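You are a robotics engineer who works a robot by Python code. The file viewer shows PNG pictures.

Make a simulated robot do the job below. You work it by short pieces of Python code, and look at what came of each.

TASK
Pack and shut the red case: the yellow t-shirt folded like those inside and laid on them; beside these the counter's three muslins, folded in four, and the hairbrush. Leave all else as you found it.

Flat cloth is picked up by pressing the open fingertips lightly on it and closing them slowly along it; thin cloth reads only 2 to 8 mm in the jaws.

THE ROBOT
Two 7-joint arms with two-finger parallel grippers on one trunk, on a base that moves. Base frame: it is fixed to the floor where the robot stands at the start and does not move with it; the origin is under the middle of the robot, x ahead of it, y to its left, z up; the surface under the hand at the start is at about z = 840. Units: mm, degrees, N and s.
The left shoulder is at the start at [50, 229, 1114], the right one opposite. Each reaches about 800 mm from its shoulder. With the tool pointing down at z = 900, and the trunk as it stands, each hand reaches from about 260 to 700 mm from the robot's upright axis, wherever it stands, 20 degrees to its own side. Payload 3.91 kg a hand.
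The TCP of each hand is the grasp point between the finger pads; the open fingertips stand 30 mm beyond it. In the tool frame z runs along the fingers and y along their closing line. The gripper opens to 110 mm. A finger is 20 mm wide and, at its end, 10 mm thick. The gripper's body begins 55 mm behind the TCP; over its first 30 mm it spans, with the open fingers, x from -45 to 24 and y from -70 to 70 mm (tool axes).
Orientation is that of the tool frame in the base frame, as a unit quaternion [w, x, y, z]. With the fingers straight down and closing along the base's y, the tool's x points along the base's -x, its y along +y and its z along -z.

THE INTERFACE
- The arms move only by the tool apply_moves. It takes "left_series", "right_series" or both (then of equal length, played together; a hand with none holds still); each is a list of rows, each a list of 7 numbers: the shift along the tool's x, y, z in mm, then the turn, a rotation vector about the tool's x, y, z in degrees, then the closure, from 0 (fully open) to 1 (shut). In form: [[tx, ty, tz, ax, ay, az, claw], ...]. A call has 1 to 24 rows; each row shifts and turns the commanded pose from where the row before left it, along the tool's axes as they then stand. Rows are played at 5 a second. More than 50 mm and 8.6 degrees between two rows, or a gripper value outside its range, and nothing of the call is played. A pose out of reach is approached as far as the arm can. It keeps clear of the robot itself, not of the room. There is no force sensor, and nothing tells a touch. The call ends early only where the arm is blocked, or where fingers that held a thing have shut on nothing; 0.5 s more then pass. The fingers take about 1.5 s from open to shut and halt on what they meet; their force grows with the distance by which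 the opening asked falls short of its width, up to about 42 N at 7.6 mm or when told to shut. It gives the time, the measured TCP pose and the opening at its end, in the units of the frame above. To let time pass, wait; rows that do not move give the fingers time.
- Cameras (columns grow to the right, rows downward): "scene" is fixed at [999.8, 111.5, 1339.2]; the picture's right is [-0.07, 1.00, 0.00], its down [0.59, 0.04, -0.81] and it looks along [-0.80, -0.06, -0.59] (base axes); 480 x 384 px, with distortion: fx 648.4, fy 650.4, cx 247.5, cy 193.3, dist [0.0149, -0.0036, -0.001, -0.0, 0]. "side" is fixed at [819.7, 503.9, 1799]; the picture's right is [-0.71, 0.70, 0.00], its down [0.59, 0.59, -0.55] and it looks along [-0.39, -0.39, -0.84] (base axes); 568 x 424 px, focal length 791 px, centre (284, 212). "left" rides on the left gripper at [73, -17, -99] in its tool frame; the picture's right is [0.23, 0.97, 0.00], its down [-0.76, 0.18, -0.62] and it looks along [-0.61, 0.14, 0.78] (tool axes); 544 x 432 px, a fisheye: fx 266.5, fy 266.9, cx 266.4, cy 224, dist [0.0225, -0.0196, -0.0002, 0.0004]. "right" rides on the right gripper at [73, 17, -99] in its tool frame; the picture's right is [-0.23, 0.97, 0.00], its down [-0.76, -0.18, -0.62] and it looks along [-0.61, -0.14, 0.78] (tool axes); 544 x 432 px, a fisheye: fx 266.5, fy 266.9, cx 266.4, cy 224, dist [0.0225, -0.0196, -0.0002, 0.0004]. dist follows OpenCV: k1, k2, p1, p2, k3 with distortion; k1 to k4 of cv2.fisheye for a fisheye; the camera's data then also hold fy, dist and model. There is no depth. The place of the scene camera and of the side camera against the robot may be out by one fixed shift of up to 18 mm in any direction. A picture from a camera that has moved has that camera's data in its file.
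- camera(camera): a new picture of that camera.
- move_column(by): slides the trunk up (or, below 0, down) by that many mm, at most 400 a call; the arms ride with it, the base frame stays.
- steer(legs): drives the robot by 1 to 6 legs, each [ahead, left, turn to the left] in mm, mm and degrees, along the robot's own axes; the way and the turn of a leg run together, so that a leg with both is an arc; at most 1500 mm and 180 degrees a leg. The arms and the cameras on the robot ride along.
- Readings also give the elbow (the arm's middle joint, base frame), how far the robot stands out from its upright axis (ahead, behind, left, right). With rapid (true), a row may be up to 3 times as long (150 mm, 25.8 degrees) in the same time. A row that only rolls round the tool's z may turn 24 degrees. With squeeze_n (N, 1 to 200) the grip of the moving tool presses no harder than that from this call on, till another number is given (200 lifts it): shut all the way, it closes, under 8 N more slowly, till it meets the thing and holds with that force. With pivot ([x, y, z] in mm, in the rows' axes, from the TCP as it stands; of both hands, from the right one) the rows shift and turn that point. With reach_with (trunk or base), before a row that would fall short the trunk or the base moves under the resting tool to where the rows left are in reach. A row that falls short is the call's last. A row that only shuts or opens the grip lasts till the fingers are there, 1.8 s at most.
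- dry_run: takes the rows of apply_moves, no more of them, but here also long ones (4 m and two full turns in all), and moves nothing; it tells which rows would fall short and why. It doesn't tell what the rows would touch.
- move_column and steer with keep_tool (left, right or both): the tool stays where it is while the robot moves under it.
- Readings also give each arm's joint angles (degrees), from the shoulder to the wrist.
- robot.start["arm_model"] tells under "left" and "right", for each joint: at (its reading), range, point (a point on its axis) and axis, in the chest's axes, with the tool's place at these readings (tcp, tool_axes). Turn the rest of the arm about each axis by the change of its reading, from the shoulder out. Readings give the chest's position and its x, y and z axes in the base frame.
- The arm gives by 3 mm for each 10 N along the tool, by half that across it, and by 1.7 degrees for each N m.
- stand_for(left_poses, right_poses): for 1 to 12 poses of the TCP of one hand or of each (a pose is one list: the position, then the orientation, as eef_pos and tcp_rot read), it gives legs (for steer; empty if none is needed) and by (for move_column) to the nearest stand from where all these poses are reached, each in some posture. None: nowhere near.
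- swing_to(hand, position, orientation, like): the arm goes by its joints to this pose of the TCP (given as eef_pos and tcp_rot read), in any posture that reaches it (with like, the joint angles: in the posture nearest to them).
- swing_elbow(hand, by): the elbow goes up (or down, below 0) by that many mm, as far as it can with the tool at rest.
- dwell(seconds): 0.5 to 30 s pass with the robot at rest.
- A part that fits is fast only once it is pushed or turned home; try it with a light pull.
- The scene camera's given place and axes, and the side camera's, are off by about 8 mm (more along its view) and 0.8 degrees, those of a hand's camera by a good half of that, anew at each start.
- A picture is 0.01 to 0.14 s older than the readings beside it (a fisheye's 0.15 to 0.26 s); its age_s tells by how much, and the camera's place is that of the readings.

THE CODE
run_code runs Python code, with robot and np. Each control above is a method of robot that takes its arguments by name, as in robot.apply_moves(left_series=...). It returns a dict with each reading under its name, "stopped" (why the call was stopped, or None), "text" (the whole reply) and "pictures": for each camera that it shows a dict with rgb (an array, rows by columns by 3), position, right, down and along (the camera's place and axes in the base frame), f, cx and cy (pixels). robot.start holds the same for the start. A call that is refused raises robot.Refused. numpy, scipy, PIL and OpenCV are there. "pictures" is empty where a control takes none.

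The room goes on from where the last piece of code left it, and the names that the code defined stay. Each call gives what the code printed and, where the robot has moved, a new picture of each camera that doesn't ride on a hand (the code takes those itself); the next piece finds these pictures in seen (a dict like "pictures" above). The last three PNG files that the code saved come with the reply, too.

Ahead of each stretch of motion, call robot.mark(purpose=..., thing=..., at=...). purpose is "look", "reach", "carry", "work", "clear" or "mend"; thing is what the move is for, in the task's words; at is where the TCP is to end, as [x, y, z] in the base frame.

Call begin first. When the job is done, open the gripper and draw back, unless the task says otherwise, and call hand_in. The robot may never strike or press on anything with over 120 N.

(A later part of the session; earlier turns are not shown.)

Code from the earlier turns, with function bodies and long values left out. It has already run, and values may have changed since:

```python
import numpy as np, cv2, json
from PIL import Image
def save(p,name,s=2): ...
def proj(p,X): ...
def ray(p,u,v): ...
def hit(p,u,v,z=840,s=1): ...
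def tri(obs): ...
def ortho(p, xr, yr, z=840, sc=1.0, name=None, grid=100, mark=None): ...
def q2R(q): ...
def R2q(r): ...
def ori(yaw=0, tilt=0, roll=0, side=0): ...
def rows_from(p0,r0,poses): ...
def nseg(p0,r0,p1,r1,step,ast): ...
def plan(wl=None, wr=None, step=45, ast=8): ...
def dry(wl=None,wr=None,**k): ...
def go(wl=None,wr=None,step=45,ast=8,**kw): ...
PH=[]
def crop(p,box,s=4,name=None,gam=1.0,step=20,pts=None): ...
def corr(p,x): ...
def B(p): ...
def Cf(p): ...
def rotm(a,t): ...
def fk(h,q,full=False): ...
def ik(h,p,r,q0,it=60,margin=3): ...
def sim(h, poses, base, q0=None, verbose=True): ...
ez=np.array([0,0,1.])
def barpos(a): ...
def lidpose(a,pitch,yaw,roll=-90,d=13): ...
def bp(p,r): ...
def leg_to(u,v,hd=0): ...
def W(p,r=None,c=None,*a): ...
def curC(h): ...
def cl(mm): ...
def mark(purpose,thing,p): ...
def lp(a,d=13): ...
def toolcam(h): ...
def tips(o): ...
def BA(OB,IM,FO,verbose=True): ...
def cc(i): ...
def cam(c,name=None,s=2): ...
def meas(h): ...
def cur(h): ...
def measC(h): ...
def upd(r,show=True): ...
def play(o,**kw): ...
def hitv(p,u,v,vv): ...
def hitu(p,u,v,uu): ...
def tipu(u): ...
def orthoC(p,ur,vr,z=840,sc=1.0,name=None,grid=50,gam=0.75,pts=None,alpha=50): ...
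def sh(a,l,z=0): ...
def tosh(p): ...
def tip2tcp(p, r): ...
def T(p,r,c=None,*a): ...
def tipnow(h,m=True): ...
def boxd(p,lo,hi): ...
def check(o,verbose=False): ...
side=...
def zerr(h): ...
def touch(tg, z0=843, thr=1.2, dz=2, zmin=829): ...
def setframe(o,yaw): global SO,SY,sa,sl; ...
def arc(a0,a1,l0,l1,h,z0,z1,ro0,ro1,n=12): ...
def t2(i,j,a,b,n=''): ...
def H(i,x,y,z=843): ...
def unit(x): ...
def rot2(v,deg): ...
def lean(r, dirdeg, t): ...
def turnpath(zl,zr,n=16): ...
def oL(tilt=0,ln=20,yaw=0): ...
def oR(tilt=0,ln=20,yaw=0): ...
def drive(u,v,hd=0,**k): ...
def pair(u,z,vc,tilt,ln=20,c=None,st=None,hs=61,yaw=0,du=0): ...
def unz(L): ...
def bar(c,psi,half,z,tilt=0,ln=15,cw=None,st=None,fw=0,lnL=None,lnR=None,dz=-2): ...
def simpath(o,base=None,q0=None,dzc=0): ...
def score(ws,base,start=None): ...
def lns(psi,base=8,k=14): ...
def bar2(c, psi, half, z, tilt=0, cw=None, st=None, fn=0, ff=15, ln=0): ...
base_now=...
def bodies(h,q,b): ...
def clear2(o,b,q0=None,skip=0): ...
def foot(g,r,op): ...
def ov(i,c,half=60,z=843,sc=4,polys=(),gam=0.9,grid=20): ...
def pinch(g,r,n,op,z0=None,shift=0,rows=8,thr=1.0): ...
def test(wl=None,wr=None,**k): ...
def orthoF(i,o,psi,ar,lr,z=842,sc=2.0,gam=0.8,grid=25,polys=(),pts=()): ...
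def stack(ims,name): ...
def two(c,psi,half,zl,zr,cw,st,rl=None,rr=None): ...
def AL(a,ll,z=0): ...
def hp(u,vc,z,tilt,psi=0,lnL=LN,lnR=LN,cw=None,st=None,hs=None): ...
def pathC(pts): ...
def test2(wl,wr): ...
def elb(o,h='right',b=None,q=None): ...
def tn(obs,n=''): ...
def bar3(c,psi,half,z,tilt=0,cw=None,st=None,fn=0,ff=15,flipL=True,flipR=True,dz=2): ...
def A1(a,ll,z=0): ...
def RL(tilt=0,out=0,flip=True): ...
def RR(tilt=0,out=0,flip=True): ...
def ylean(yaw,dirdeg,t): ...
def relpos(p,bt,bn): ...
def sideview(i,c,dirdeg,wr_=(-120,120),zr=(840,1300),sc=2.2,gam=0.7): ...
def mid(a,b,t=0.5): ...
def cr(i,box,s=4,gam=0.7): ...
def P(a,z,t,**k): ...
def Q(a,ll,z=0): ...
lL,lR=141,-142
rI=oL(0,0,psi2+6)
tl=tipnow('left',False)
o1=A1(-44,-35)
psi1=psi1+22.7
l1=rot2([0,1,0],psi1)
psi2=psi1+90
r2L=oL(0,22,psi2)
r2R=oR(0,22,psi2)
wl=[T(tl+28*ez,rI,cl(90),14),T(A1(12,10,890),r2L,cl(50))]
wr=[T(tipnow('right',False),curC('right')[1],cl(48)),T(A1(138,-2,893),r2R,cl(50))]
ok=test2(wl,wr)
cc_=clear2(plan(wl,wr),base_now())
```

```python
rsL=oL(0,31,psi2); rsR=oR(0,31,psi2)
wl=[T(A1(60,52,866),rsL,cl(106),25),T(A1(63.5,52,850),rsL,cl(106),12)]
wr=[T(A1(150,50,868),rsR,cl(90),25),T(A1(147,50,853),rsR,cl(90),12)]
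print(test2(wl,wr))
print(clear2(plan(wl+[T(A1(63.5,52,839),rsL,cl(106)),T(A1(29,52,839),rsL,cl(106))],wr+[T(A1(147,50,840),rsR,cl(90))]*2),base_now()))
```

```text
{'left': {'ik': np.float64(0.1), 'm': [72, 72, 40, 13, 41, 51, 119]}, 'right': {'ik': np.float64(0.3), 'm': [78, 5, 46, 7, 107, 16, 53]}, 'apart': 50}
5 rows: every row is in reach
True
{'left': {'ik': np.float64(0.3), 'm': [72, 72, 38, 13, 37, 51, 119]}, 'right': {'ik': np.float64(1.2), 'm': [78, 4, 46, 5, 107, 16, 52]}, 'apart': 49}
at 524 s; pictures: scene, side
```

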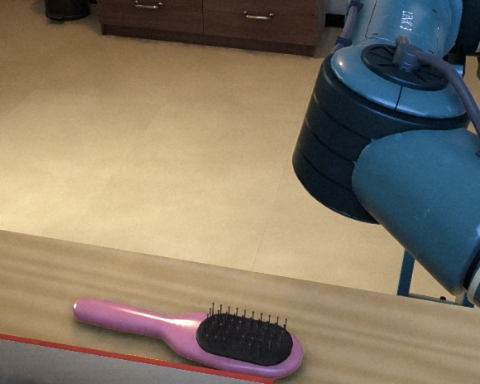

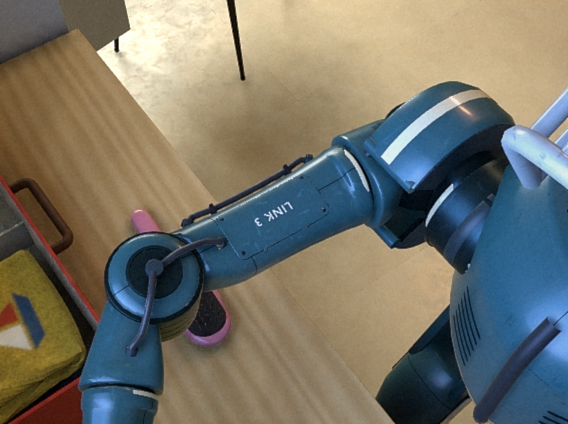

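```python
rsR=oR(0,20,psi2)
wl=[T(A1(60,52,866),rsL,cl(106),25),T(A1(63.5,52,850),rsL,cl(106),12)]
wr=[T(A1(148,40,868),rsR,cl(90),25),T(A1(146,40,853),rsR,cl(90),12)]
ok=test2(wl,wr); cc_=clear2(plan(wl,wr),base_now())
if ok and cc_['apart']>=12:
    mark('mend','purple muslin',A1(29,52,870))
    go(wl,wr)
    cam('left'); n=len(PH)
    ft=[[A1(55,ll),A1(55,ll+10),A1(72,ll+10),A1(72,ll),A1(55,ll)] for ll in (105,-11)]
    orthoF(n-1,o1,psi1,(-10,180),(-120,180),sc=3,gam=0.65,polys=ft).save('a.png')
```

```text
{'left': {'ik': np.float64(0.1), 'm': [72, 72, 40, 13, 41, 51, 119]}, 'right': {'ik': np.float64(0.1), 'm': [76, 19, 43, 41, 103, 29, 70]}, 'apart': 25}
5 rows: every row is in reach
t 525.3 stop None | L [707.3 633.8 880.2] 105.4 | R [790.3 564.1 884.9] 90.0 | base [ 268.5  512.4 1117.9    0. ]
  left err [-0.8 -0.5 -0.7] 0.2 joints [90.9, 48.8, -106.4, 123.1, -122.5, 54.3, 50.7] elbow [ 533.  966. 1116.]
  right err [0.1 1.3 0.3] 0.3 joints [89.2, -4.0, -103.1, 42.4, -61.0, 84.6, -102.2] elbow [ 623.  329. 1109.]
pic 261 left [ 727.  641. 1003.]
at 525 s; pictures: scene, side, a.png
```

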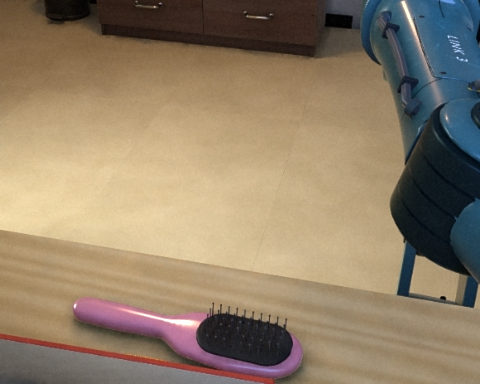

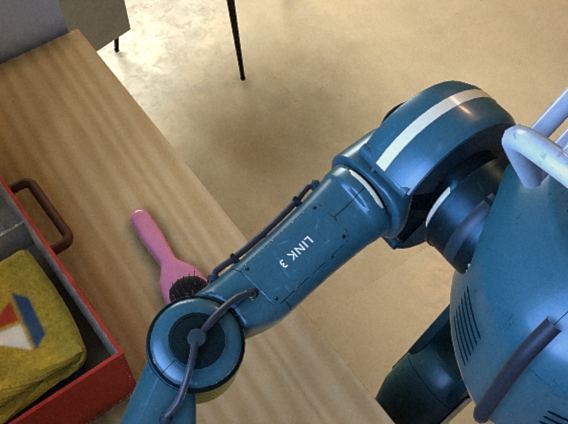

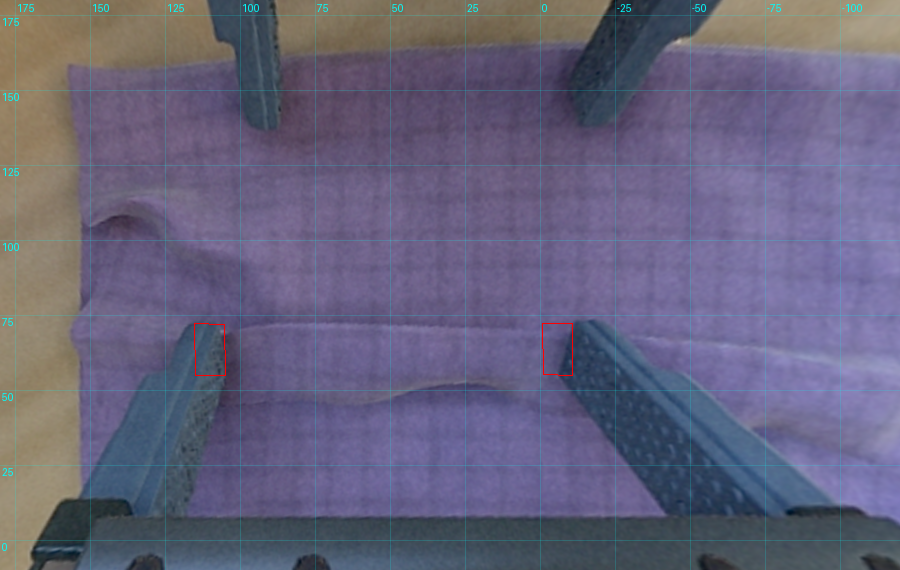

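```python
z=touch({'left':(A1(61,52),rsL,cl(106)),'right':(A1(146,40),rsR,cl(90))},z0={'left':839.5,'right':839.5},thr=1.0)
go([T(A1(27,52,z['left']),rsL,cl(106),-6)],None)
cam('left');cam('right'); n=len(PH)
stack([orthoF(j,o1,psi1,(-40,190),(-200,200),sc=2.3,gam=0.65) for j in (n-2,n-1)],'a.png')
```

```text
left cmd 839.5 give 2.0 tip [718.5 625.3 840.8] | right cmd 839.5 give 4.0 tip [781.5 569.5 843.8] | 
t 527.8 stop None | L [678.2 653.9 872.3] 105.4 | R [789.9 563.8 875.4] 90.1 | base [ 268.5  512.4 1118.     0. ]
  left err [ 0.1 -1.2  1.9] 0.6 joints [88.8, 55.0, -107.3, 129.5, -127.4, 54.4, 51.9] elbow [ 507.  988. 1108.]
pic 262 left [697. 662. 995.]
pic 263 right [771. 598. 993.]
at 528 s; pictures: scene, side, a.png
```

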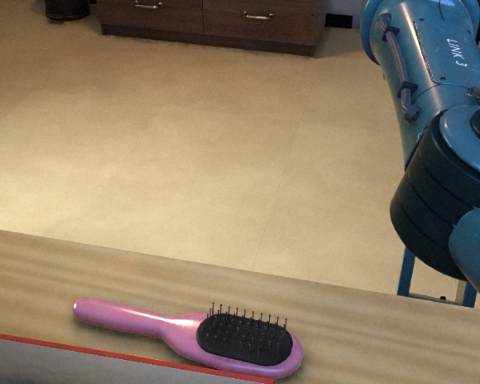

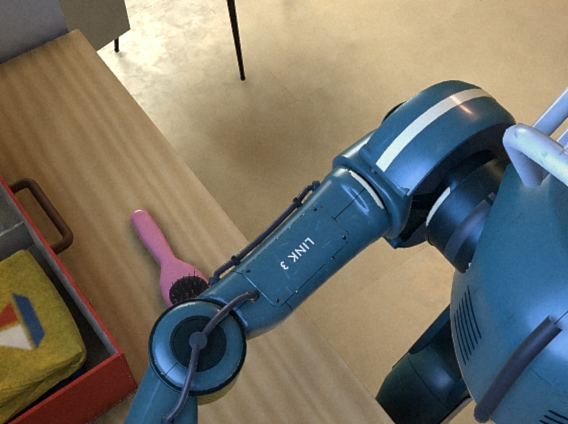

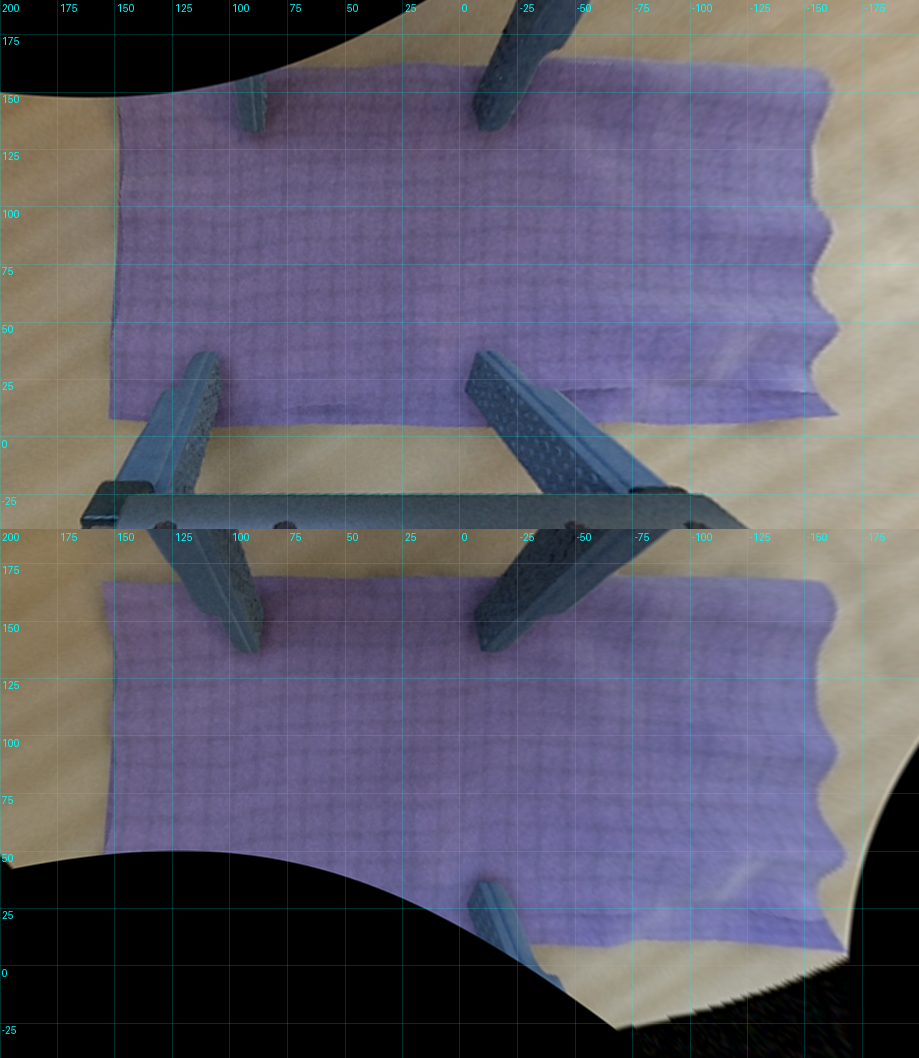

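```python
wl=[T(A1(27,52,858),rsL,cl(104),12),T(A1(19,0,872),r2L,cl(52),20)]
wr=[T(A1(146,40,862),rsR,cl(88),12),T(A1(149,0,875),r2R,cl(52),20)]
ok=test2(wl,wr); cc_=clear2(plan(wl,wr),base_now())
if ok and cc_['apart']>=12:
    mark('reach','purple muslin',A1(19,0,870))
    go(wl,wr)
    cam('left');cam('right'); n=len(PH)
    stack([orthoF(j,o1,psi1,(-30,190),(-190,190),sc=2.5,gam=0.65) for j in (n-2,n-1)],'a.png')
    orthoF(n-2,o1,psi1,(-15,55),(-70,70),sc=8,gam=0.65,grid=10).save('b.png')
```

```text
{'left': {'ik': np.float64(0.3), 'm': [74, 68, 39, 11, 38, 47, 114]}, 'right': {'ik': np.float64(0.1), 'm': [77, 19, 43, 41, 102, 30, 70]}, 'apart': 52}
5 rows: every row is in reach
t 529.3 stop None | L [645.3 613.6 903.5] 52.0 | R [770.7 528.4 907.4] 52.3 | base [ 268.5  512.4 1120.4    0. ]
  left err [-0.1 -0.9 -0.1] 0.2 joints [94.7, 44.0, -104.0, 130.9, -113.0, 67.0, 57.3] elbow [ 550.  947. 1135.]
  right err [0.  0.8 0.8] 0.2 joints [91.9, 6.8, -101.8, 58.3, -60.3, 83.5, -97.6] elbow [ 626.  271. 1127.]
pic 264 left [ 681.  610. 1022.]
pic 265 right [ 755.  560. 1026.]
at 529 s; pictures: scene, side, a.png, b.png
```

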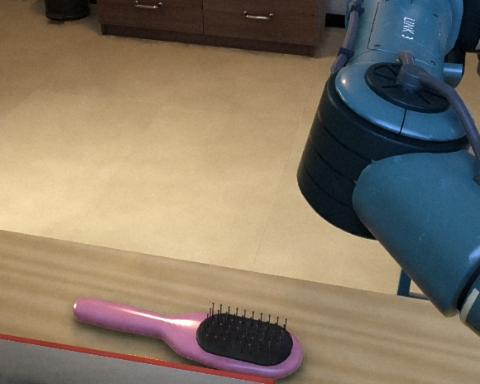

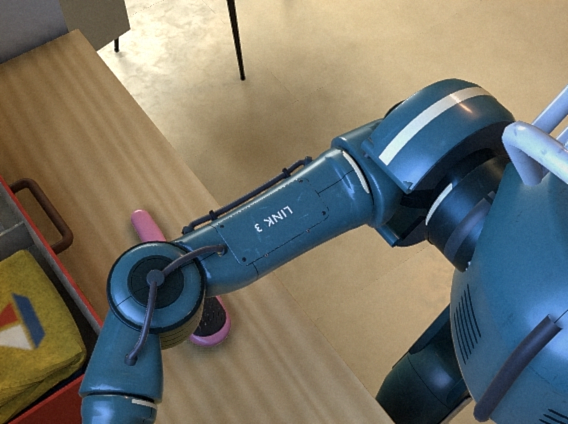

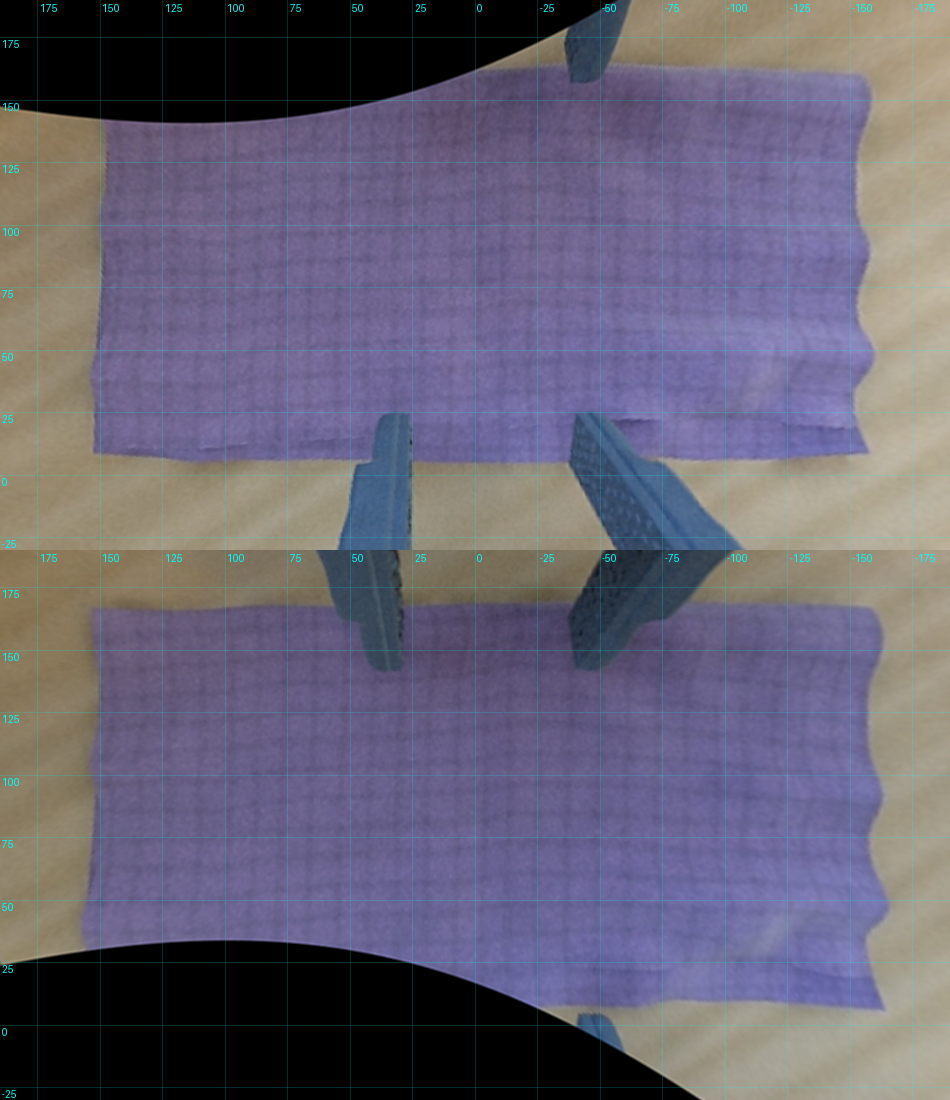

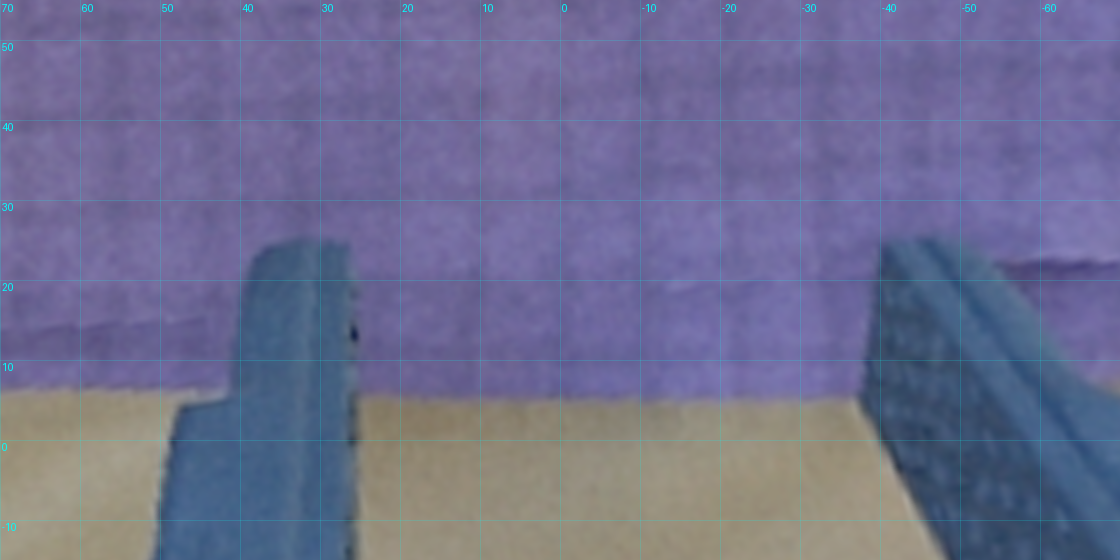

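```python
g={'left':A1(20,-0.5),'right':A1(150,-2)}; r={'left':r2L,'right':r2R}; nn={'left':l1,'right':l1}; op={'left':52,'right':52}
go([T(g['left']+852*ez,r2L,cl(52),20)],[T(g['right']+855*ez,r2R,cl(52),20)])
mark('work','purple muslin',g['left']+871*ez)
try:
    z=pinch(g,r,nn,op,z0={'left':838.3,'right':840.8},rows=10)
except RuntimeError as e: print(e)
cam('left');cam('right'); n=len(PH)
stack([orthoF(j,o1,psi1,(-30,200),(-190,190),sc=2.4,gam=0.65) for j in (n-2,n-1)],'a.png')
side([cr(n-2,(200,110,380,270)),cr(n-1,(160,110,340,270))],'b.png')
```

```text
t 530.0 stop None | L [645.6 612.7 883.5] 52.0 | R [770.6 526.3 887.1] 52.3 | base [ 268.5  512.4 1120.5    0. ]
  left err [-0.3 -0.9 -0.1] 0.2 joints [91.9, 43.4, -105.4, 130.0, -116.9, 65.8, 58.1] elbow [ 552.  945. 1123.]
  right err [0.2 0.9 0.5] 0.2 joints [90.0, 6.8, -102.4, 57.9, -61.3, 82.1, -98.4] elbow [ 626.  270. 1116.]
left cmd 838.3 give 2.4 tip [655.  605.5 840.6] | right cmd 840.8 give 2.6 tip [760.8 533.  843.9] | 
t 534.9 stop None | L [645.8 611.7 872.2] 2.3 | R [769.7 527.1 875.5] 2.0 | base [ 268.5  512.4 1120.4    0. ]
  left err [-0.1 -1.9  2.3] 0.5 joints [89.9, 43.5, -105.9, 129.6, -119.6, 64.7, 58.6] elbow [ 552.  945. 1115.]
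  right err [-0.6  1.6  3.1] 0.4 joints [88.7, 6.3, -102.7, 57.0, -62.0, 81.4, -99.0] elbow [ 626.  274. 1109.]
pic 266 left [681. 609. 991.]
pic 267 right [754. 559. 994.]
at 536 s; pictures: scene, side, a.png, b.png
```

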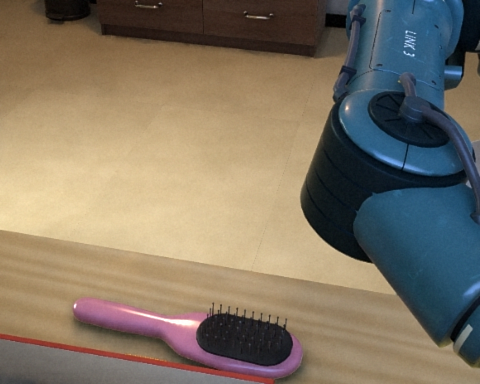

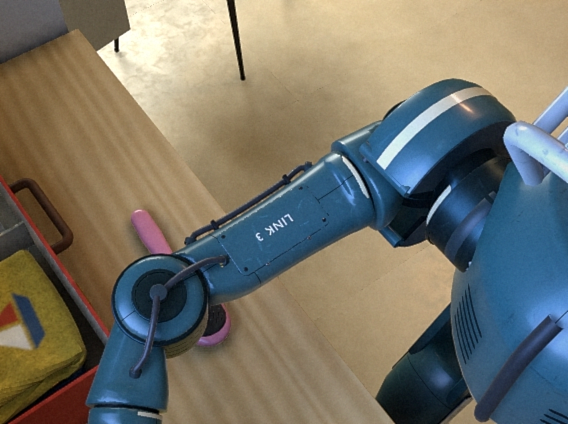

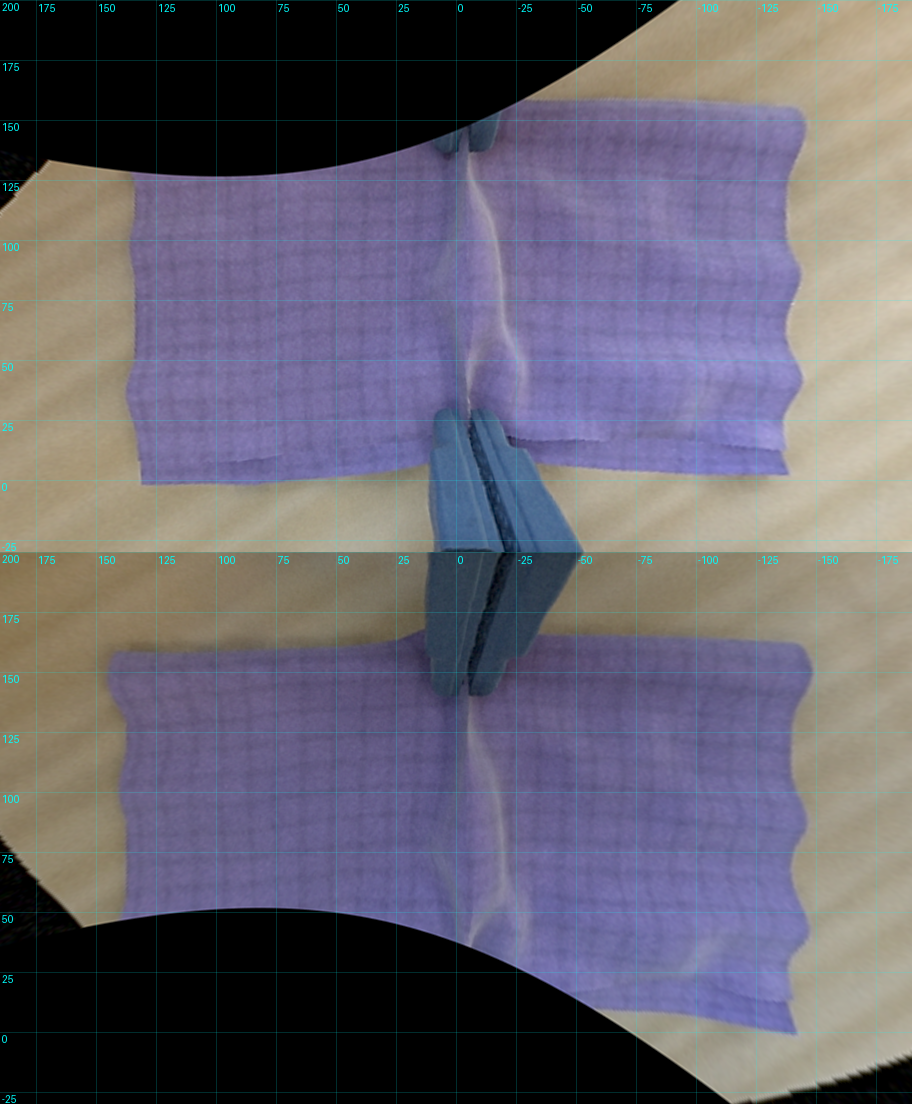

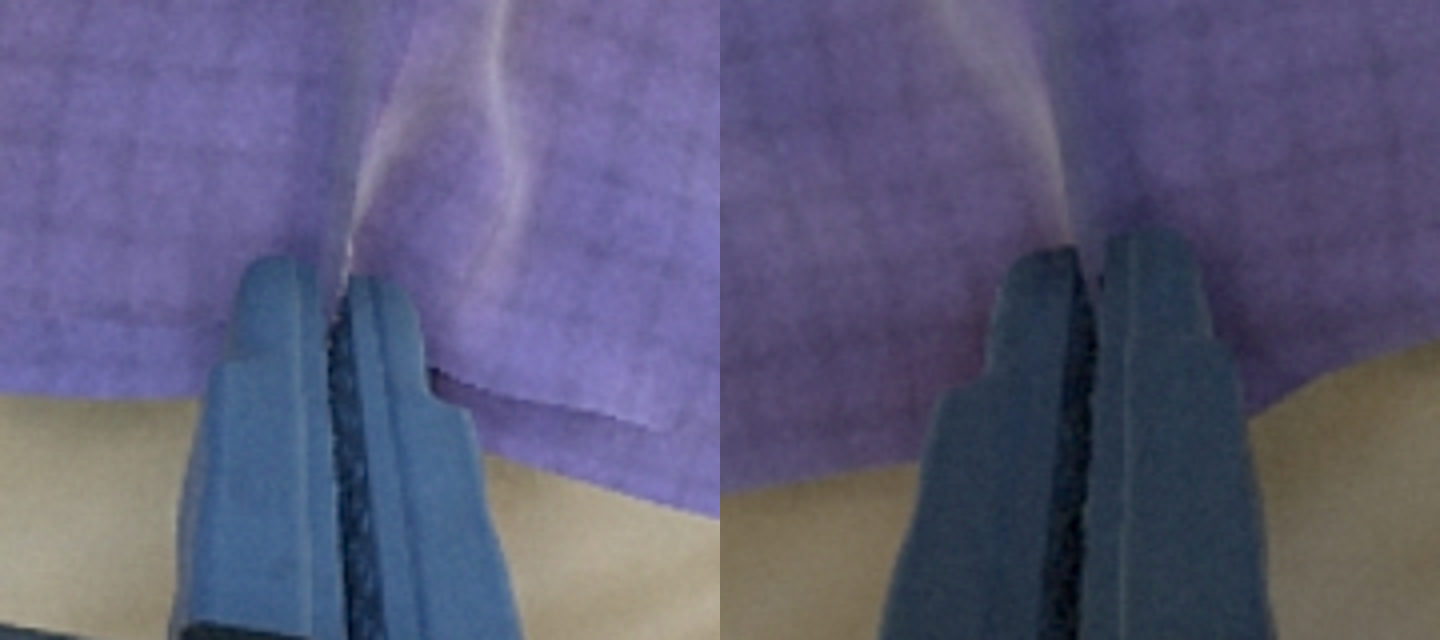

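```python
a_,b_=tipnow('left',False),tipnow('right',False); c=(a_+b_)/2; HS=np.linalg.norm((a_-b_)[:2])/2; d_=unit(np.r_[(a_-b_)[:2],0]); psi2b=np.degrees(np.arctan2(d_[1],d_[0]))-90; print(c,HS,psi2,psi2b)
wl,wr=unz([hp(c[0],c[1],892,0,psi2b,22,22,st=18)])
mark('work','purple muslin',Cf(wl[-1][0]))
go(wl,wr)
cam('left');cam('right'); n=len(PH)
side([Image.fromarray(PH[n-2]['rgb']).resize((816,648)),Image.fromarray(PH[n-1]['rgb']).resize((816,648))],'c.png')
cr(n-2,(120,90,460,280),4,0.65).save('b.png')
```

```text
[708.11810304 569.47331224 839.55      ] 65.0043267790691 55.263546870814 54.602471059228606
t 537.9 stop None | L [645.6 612.3 923.1] 2.3 | R [770.4 525.9 927. ] 2.0 | base [ 268.5  512.4 1120.2    0. ]
  left err [-0.4 -1.4 -0.5] 0.4 joints [95.6, 44.6, -100.7, 131.4, -110.0, 69.0, 55.8] elbow [ 548.  949. 1140.]
  right err [0.2 0.5 0.4] 0.2 joints [93.4, 7.7, -100.2, 59.3, -60.1, 85.4, -95.9] elbow [ 626.  265. 1135.]
pic 268 left [ 681.  608. 1042.]
pic 269 right [ 755.  558. 1046.]
at 538 s; pictures: scene, side, c.png, b.png
```

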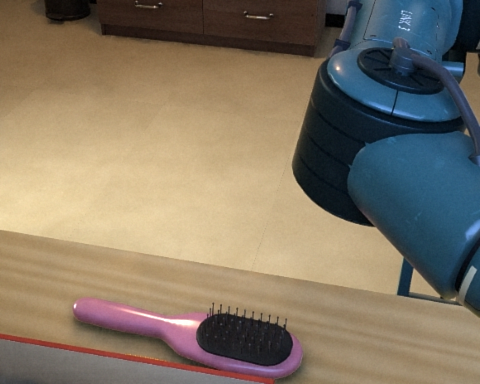

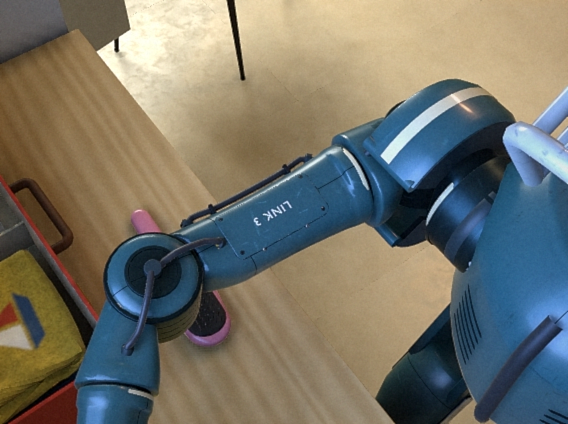

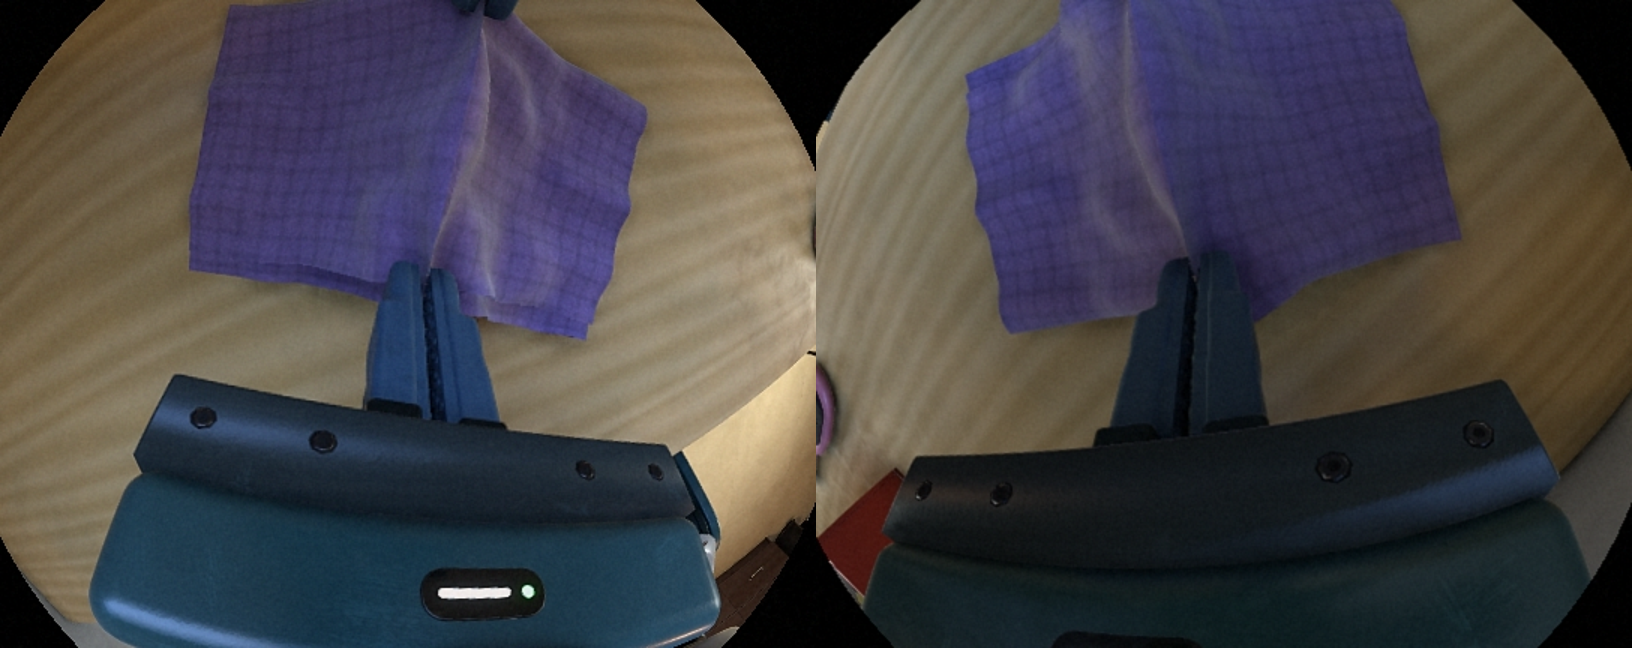

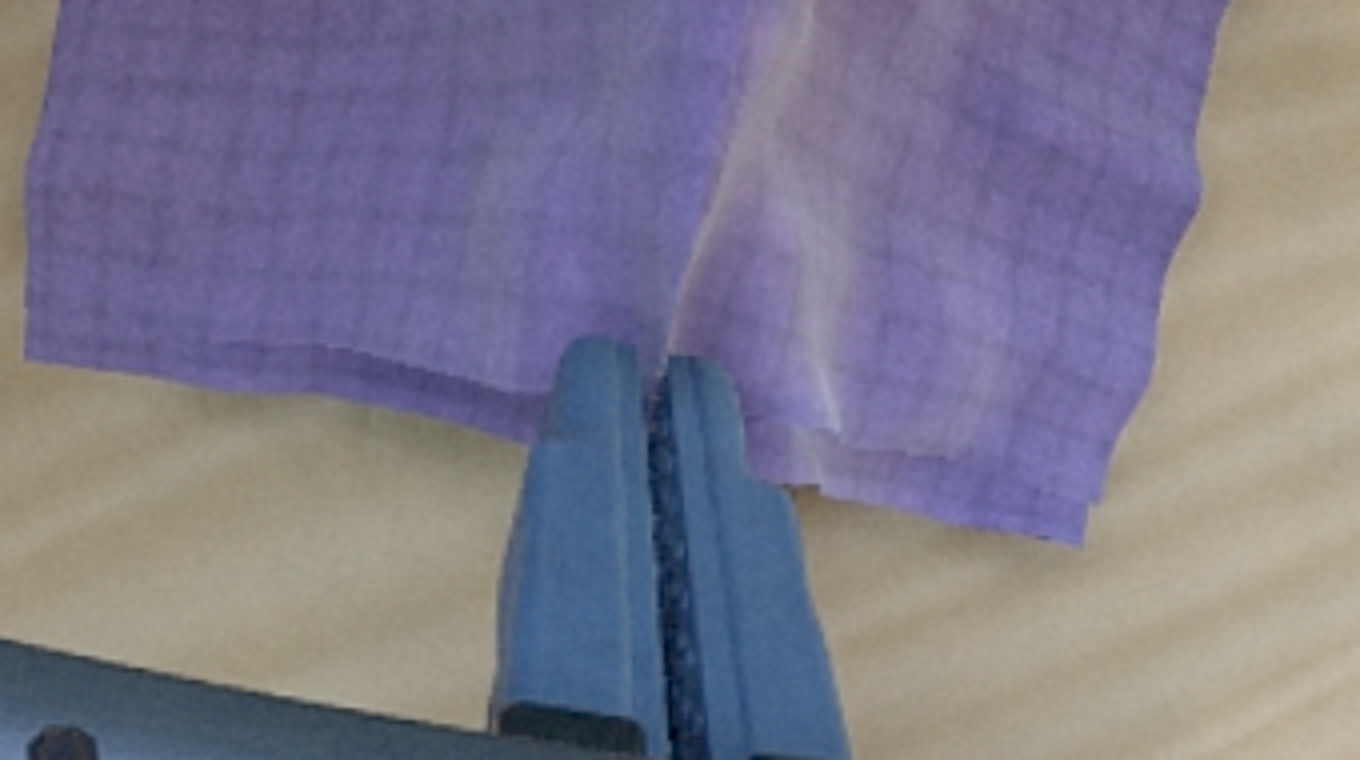

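```python
b0=base_now(); BC=(280,187,1115,-15); cs=relpos((625,-128),BC,b0); md=(c+cs)/2
w=[hp(c[0],c[1]-5,1005,0,psi2b-4,22,22,st=28),hp(md[0]+15,md[1],1100,-8,30,27,17,st=40),hp(cs[0],cs[1],1122,-15,15,31,13,st=40)]
wl,wr=unz(w)
ok=test2(wl,wr); cc_=clear2(plan(wl,wr),base_now())
if ok and cc_['apart']>=12:
    mark('carry','purple muslin',[838,-75,915])
    go(wl,wr)
    drive(280,187,-15)
    cam('left');cam('right'); n=len(PH)
    side([Image.fromarray(PH[n-2]['rgb']).resize((816,648)),Image.fromarray(PH[n-1]['rgb']).resize((816,648))],'c.png')
    VC=-138
    w2=[hp(635,-130,1075,-18,0,31,13,st=25),hp(720,-137,1025,-10,0,28,15,st=25),hp(790,VC,946,0,1,24,18,st=25),hp(840,VC,884,7,1.5,22,18,st=20)]
    print(test2(*unz(w2)),tipnow('left'),tipnow('right'))
```

```text
{'left': {'ik': np.float64(0.0), 'm': [60, 29, 48, 11, 59, 38, 118]}, 'right': {'ik': np.float64(0.1), 'm': [38, 31, 30, 59, 104, 3, 78]}, 'apart': 49}
14 rows: every row is in reach
t 541.3 stop None | L [ 668.7  376.6 1153.4] 2.3 | R [ 709.4  231.9 1159.4] 1.8 | base [ 268.6  512.5 1113.9    0. ]
  left err [-0.2 -0.3 -1. ] 0.2 joints [106.8, 5.3, -74.8, 79.7, -64.6, 76.4, 8.5] elbow [ 610.  756. 1208.]
  right err [0.3 1.8 1.4] 0.2 joints [131.5, 43.7, -115.4, 74.3, -46.1, 113.6, -70.9] elbow [ 500.   86. 1264.]
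t 545.1 stop None | L [ 631.2  -44.5 1153.4] 2.3 | R [ 633.7 -195.  1159.3] 1.8 | base [ 279.5  196.5 1113.7  -14.7]
pic 270 left [ 680.  -56. 1267.]
pic 271 right [ 679. -146. 1264.]
{'left': {'ik': np.float64(0.0), 'front': 58, 'back': 57, 'div': 36, 'lid': 73, 'm': [65, 15, 53, 41, 78, 39, 146]}, 'right': {'ik': np.float64(0.0), 'front': 68, 'rightw': 27, 'back': 52, 'lid': 67, 'room': 48, 'm': [40, 46, 28, 31, 112, 3, 69]}, 'apart': 42}
15 rows: every row is in reach
True [ 624.60828234  -59.99240605 1121.0142711 ] [ 626.06977156 -188.23936384 1126.30121364]
at 546 s; pictures: scene, side, c.png
```

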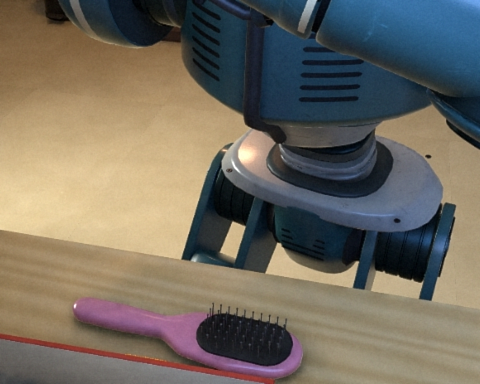

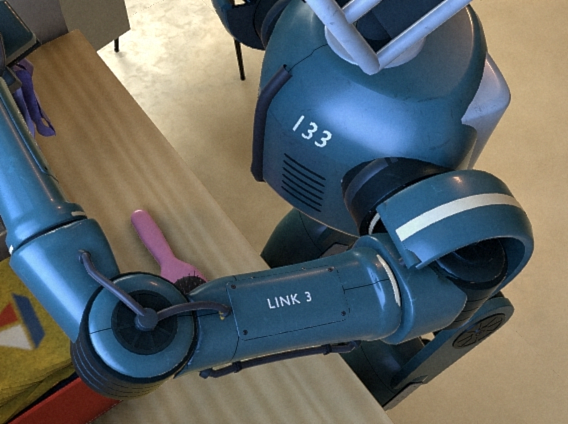

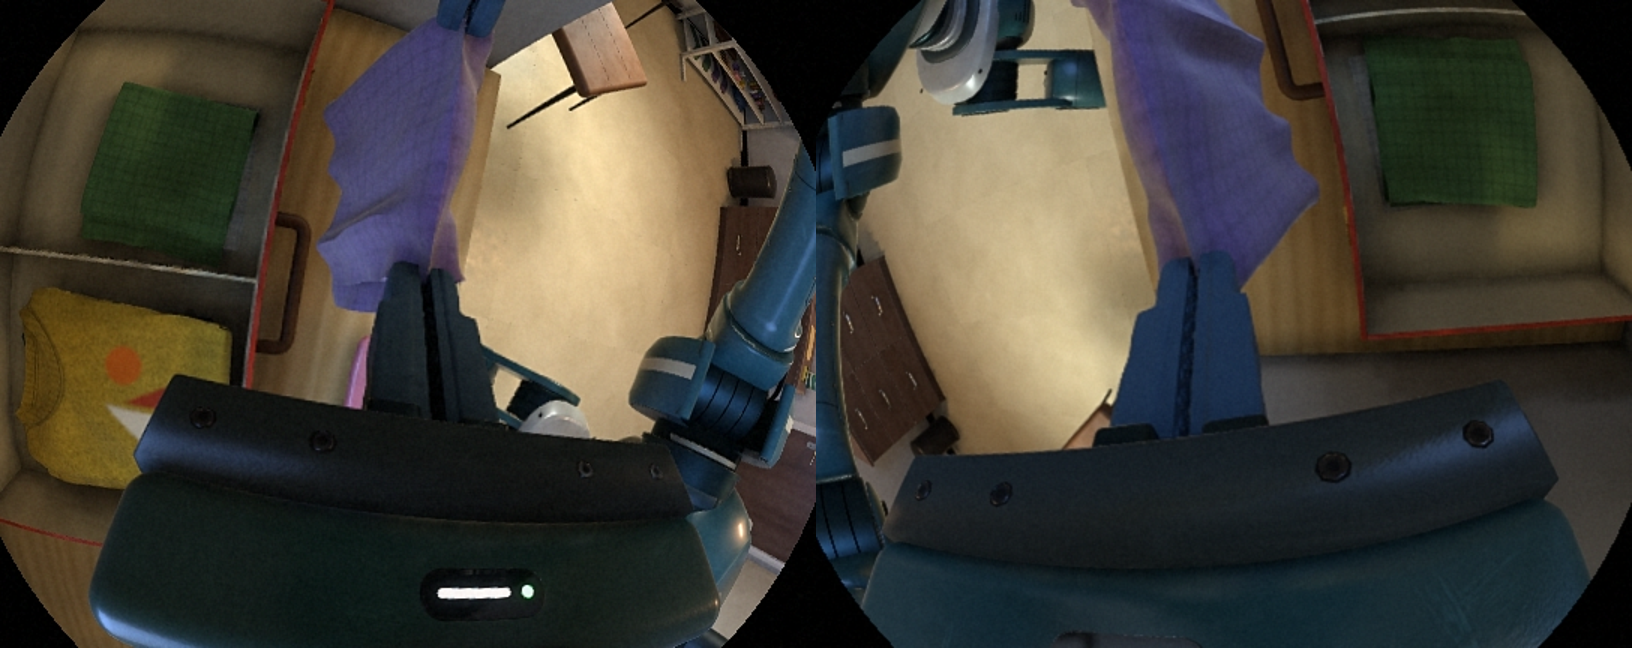

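```python
mark('carry','purple muslin',[840,-73,915])
go(*unz(w2))
cam('left');cam('right'); n=len(PH)
side([Image.fromarray(PH[n-2]['rgb']).resize((816,648)),Image.fromarray(PH[n-1]['rgb']).resize((816,648))],'c.png')
side([orthoF(j,(0,0),0,(660,960),(-300,-10),z=868,sc=2.3,gam=0.55) for j in (n-2,n-1)],'a.png')
print(tipnow('left'),tipnow('right'))
```

```text
t 549.4 stop None | L [834.5 -62.4 916.1] 2.2 | R [ 838.3 -212.   919.9] 1.8 | base [ 279.5  196.3 1113.   -14.8]
  left err [-0.1 -0.6 -0.4] 0.4 joints [88.7, -6.6, -92.9, 43.3, -85.5, 64.3, -26.1] elbow [ 666.  271. 1105.]
  right err [-0.1  0.3  0.3] 0.4 joints [93.9, 22.8, -109.7, 31.9, -53.4, 80.3, -102.4] elbow [ 525. -215. 1126.]
pic 272 left [ 838.  -93. 1036.]
pic 273 right [ 840. -174. 1038.]
[838.00365079 -73.67979216 883.59387184] [ 841.47572384 -202.55577563  887.32144529]
at 549 s; pictures: scene, side, c.png, a.png
```

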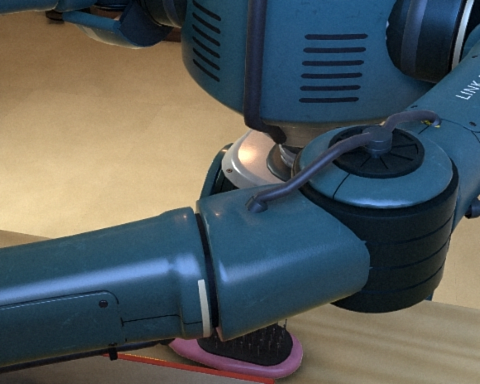

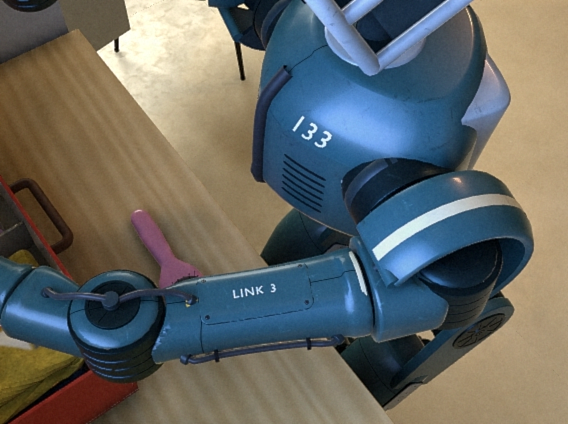

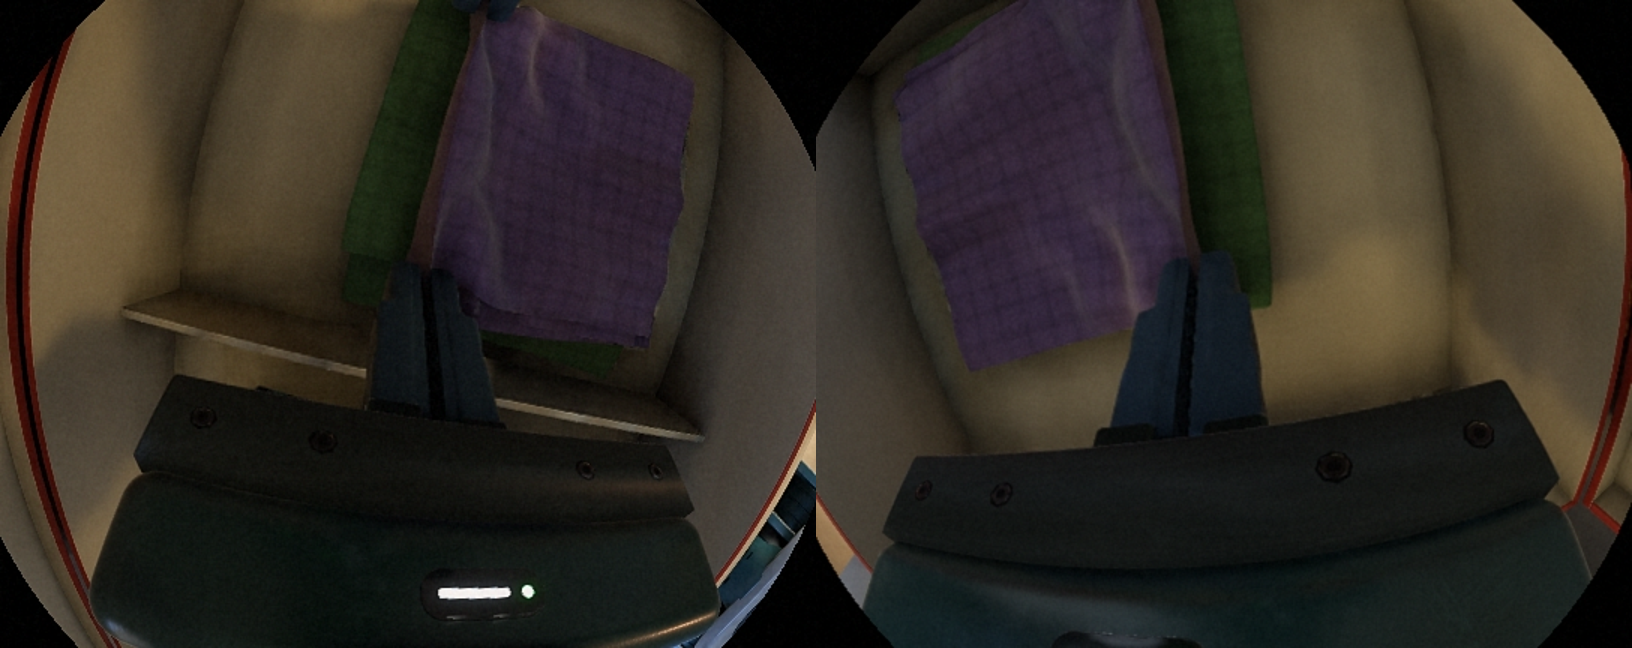

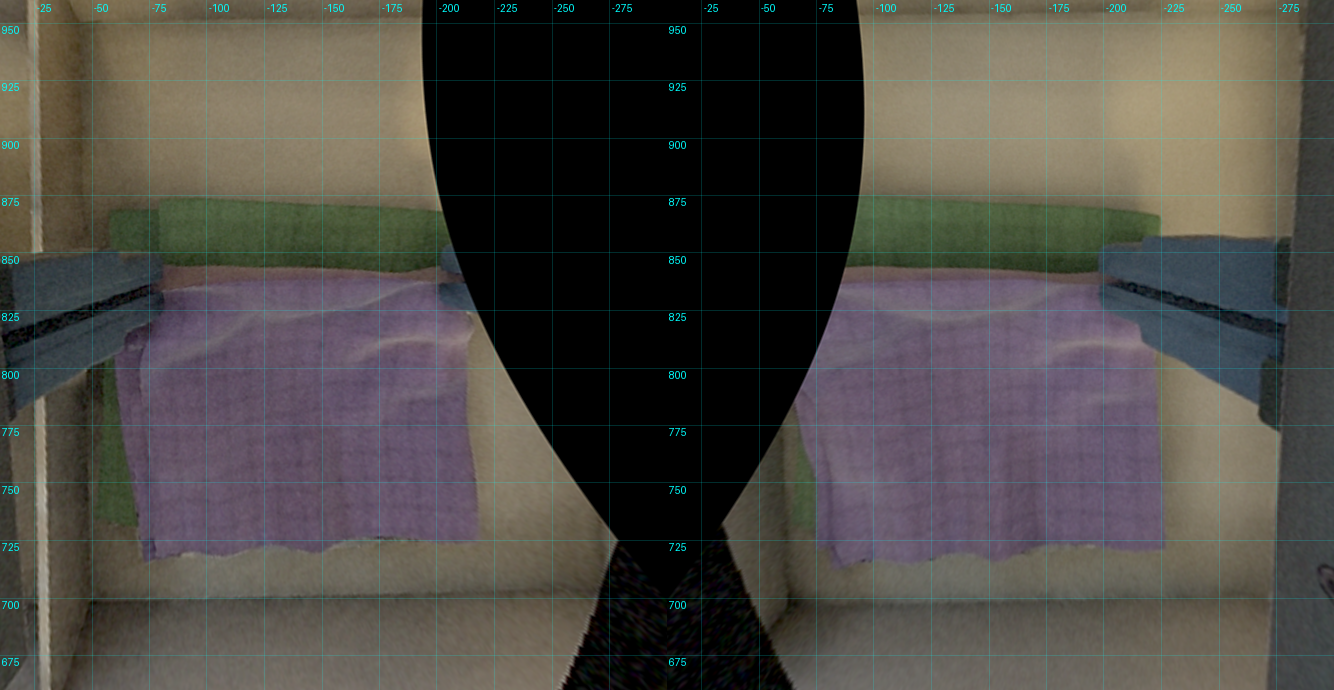

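```python
w3=[hp(845,VC,880,7,1.5,22,18,cw=cl(22),st=-3),hp(872,VC,881,10,1.5,22,18,st=10),hp(869,VC,907,11,1.5,23,19,st=30),hp(800,VC+12,1015,10,1.5,25,20,cw=cl(36))]
ok=test2(*unz(w3))
if ok:
    mark('clear','purple muslin',Cf(w3[-1][0][0]))
    go(*unz(w3))
    cam('left');cam('right'); n=len(PH)
    side([Image.fromarray(PH[n-2]['rgb']).resize((816,648)),Image.fromarray(PH[n-1]['rgb']).resize((816,648))],'c.png')
    side([orthoF(j,(0,0),0,(650,1000),(-330,-10),z=868,sc=2.1,gam=0.55) for j in (n-2,n-1)],'a.png')
```

```text
{'left': {'ik': np.float64(0.3), 'front': 76, 'back': 29, 'div': 30, 'lid': 45, 'm': [67, 11, 53, 29, 77, 44, 138]}, 'right': {'ik': np.float64(9.4), 'rightw': 23, 'back': 29, 'lid': 42, 'room': 50, 'm': [59, 35, 37, 6, 110, 29, 59]}, 'apart': 41}
10 rows: right hand would fall short: row 6 (row 6: the arm is stretched; short by 9.0 mm and 1.0 degrees; another posture of the arm reaches the last pose; with reach_with the robot looks for a place from which the rows are in reach)
at 549 s; pictures: scene, side
```

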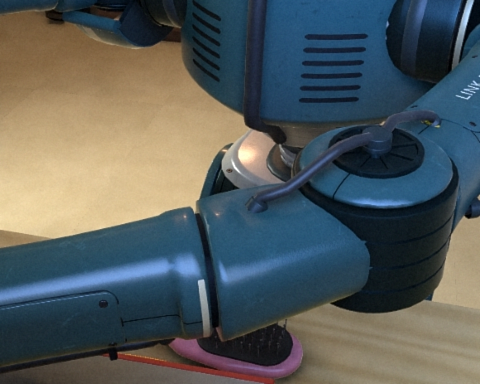

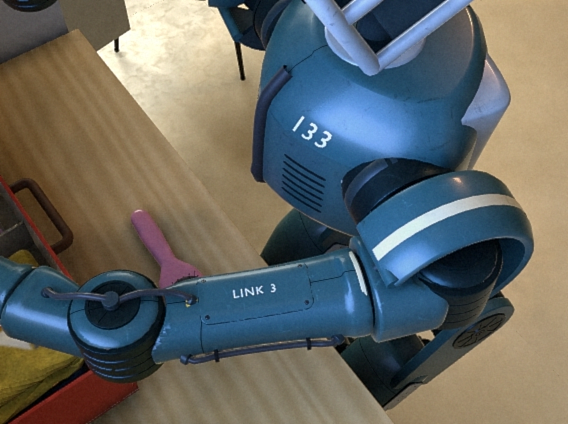

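```python
w3=[hp(845,VC,880,9,1.5,22,18,cw=cl(22),st=-3),hp(870,VC,881,14,1.5,22,17,st=10),hp(867,VC,907,15,1.5,23,18,st=30),hp(800,VC+12,1015,10,1.5,25,20,cw=cl(36))]
ok=test2(*unz(w3))
if ok:
    mark('clear','purple muslin',Cf(w3[-1][0][0]))
    go(*unz(w3))
    cam('left');cam('right'); n=len(PH)
    side([Image.fromarray(PH[n-2]['rgb']).resize((816,648)),Image.fromarray(PH[n-1]['rgb']).resize((816,648))],'c.png')
    side([orthoF(j,(0,0),0,(650,1000),(-330,-10),z=868,sc=2.1,gam=0.55) for j in (n-2,n-1)],'a.png')
```

```text
{'left': {'ik': np.float64(0.2), 'front': 75, 'back': 37, 'div': 25, 'lid': 52, 'm': [67, 15, 51, 38, 74, 44, 144]}, 'right': {'ik': np.float64(0.2), 'rightw': 23, 'back': 35, 'lid': 47, 'room': 53, 'm': [59, 44, 37, 28, 110, 30, 66]}, 'apart': 40}
10 rows: every row is in reach
t 551.9 stop None | L [ 793.   -48.8 1047.5] 35.8 | R [ 796.6 -201.8 1051.6] 35.8 | base [ 279.5  196.3 1114.5  -14.8]
  left err [-0.2 -0.4 -0.2] 0.3 joints [102.1, 2.3, -89.1, 64.3, -84.4, 69.8, -12.3] elbow [ 677.  318. 1180.]
  right err [-0.5 -0.4  0.7] 0.1 joints [111.2, 35.0, -110.7, 54.8, -51.4, 83.5, -91.3] elbow [ 468. -261. 1203.]
pic 274 left [ 790.  -73. 1169.]
pic 275 right [ 792. -166. 1171.]
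at 552 s; pictures: scene, side, c.png, a.png
```

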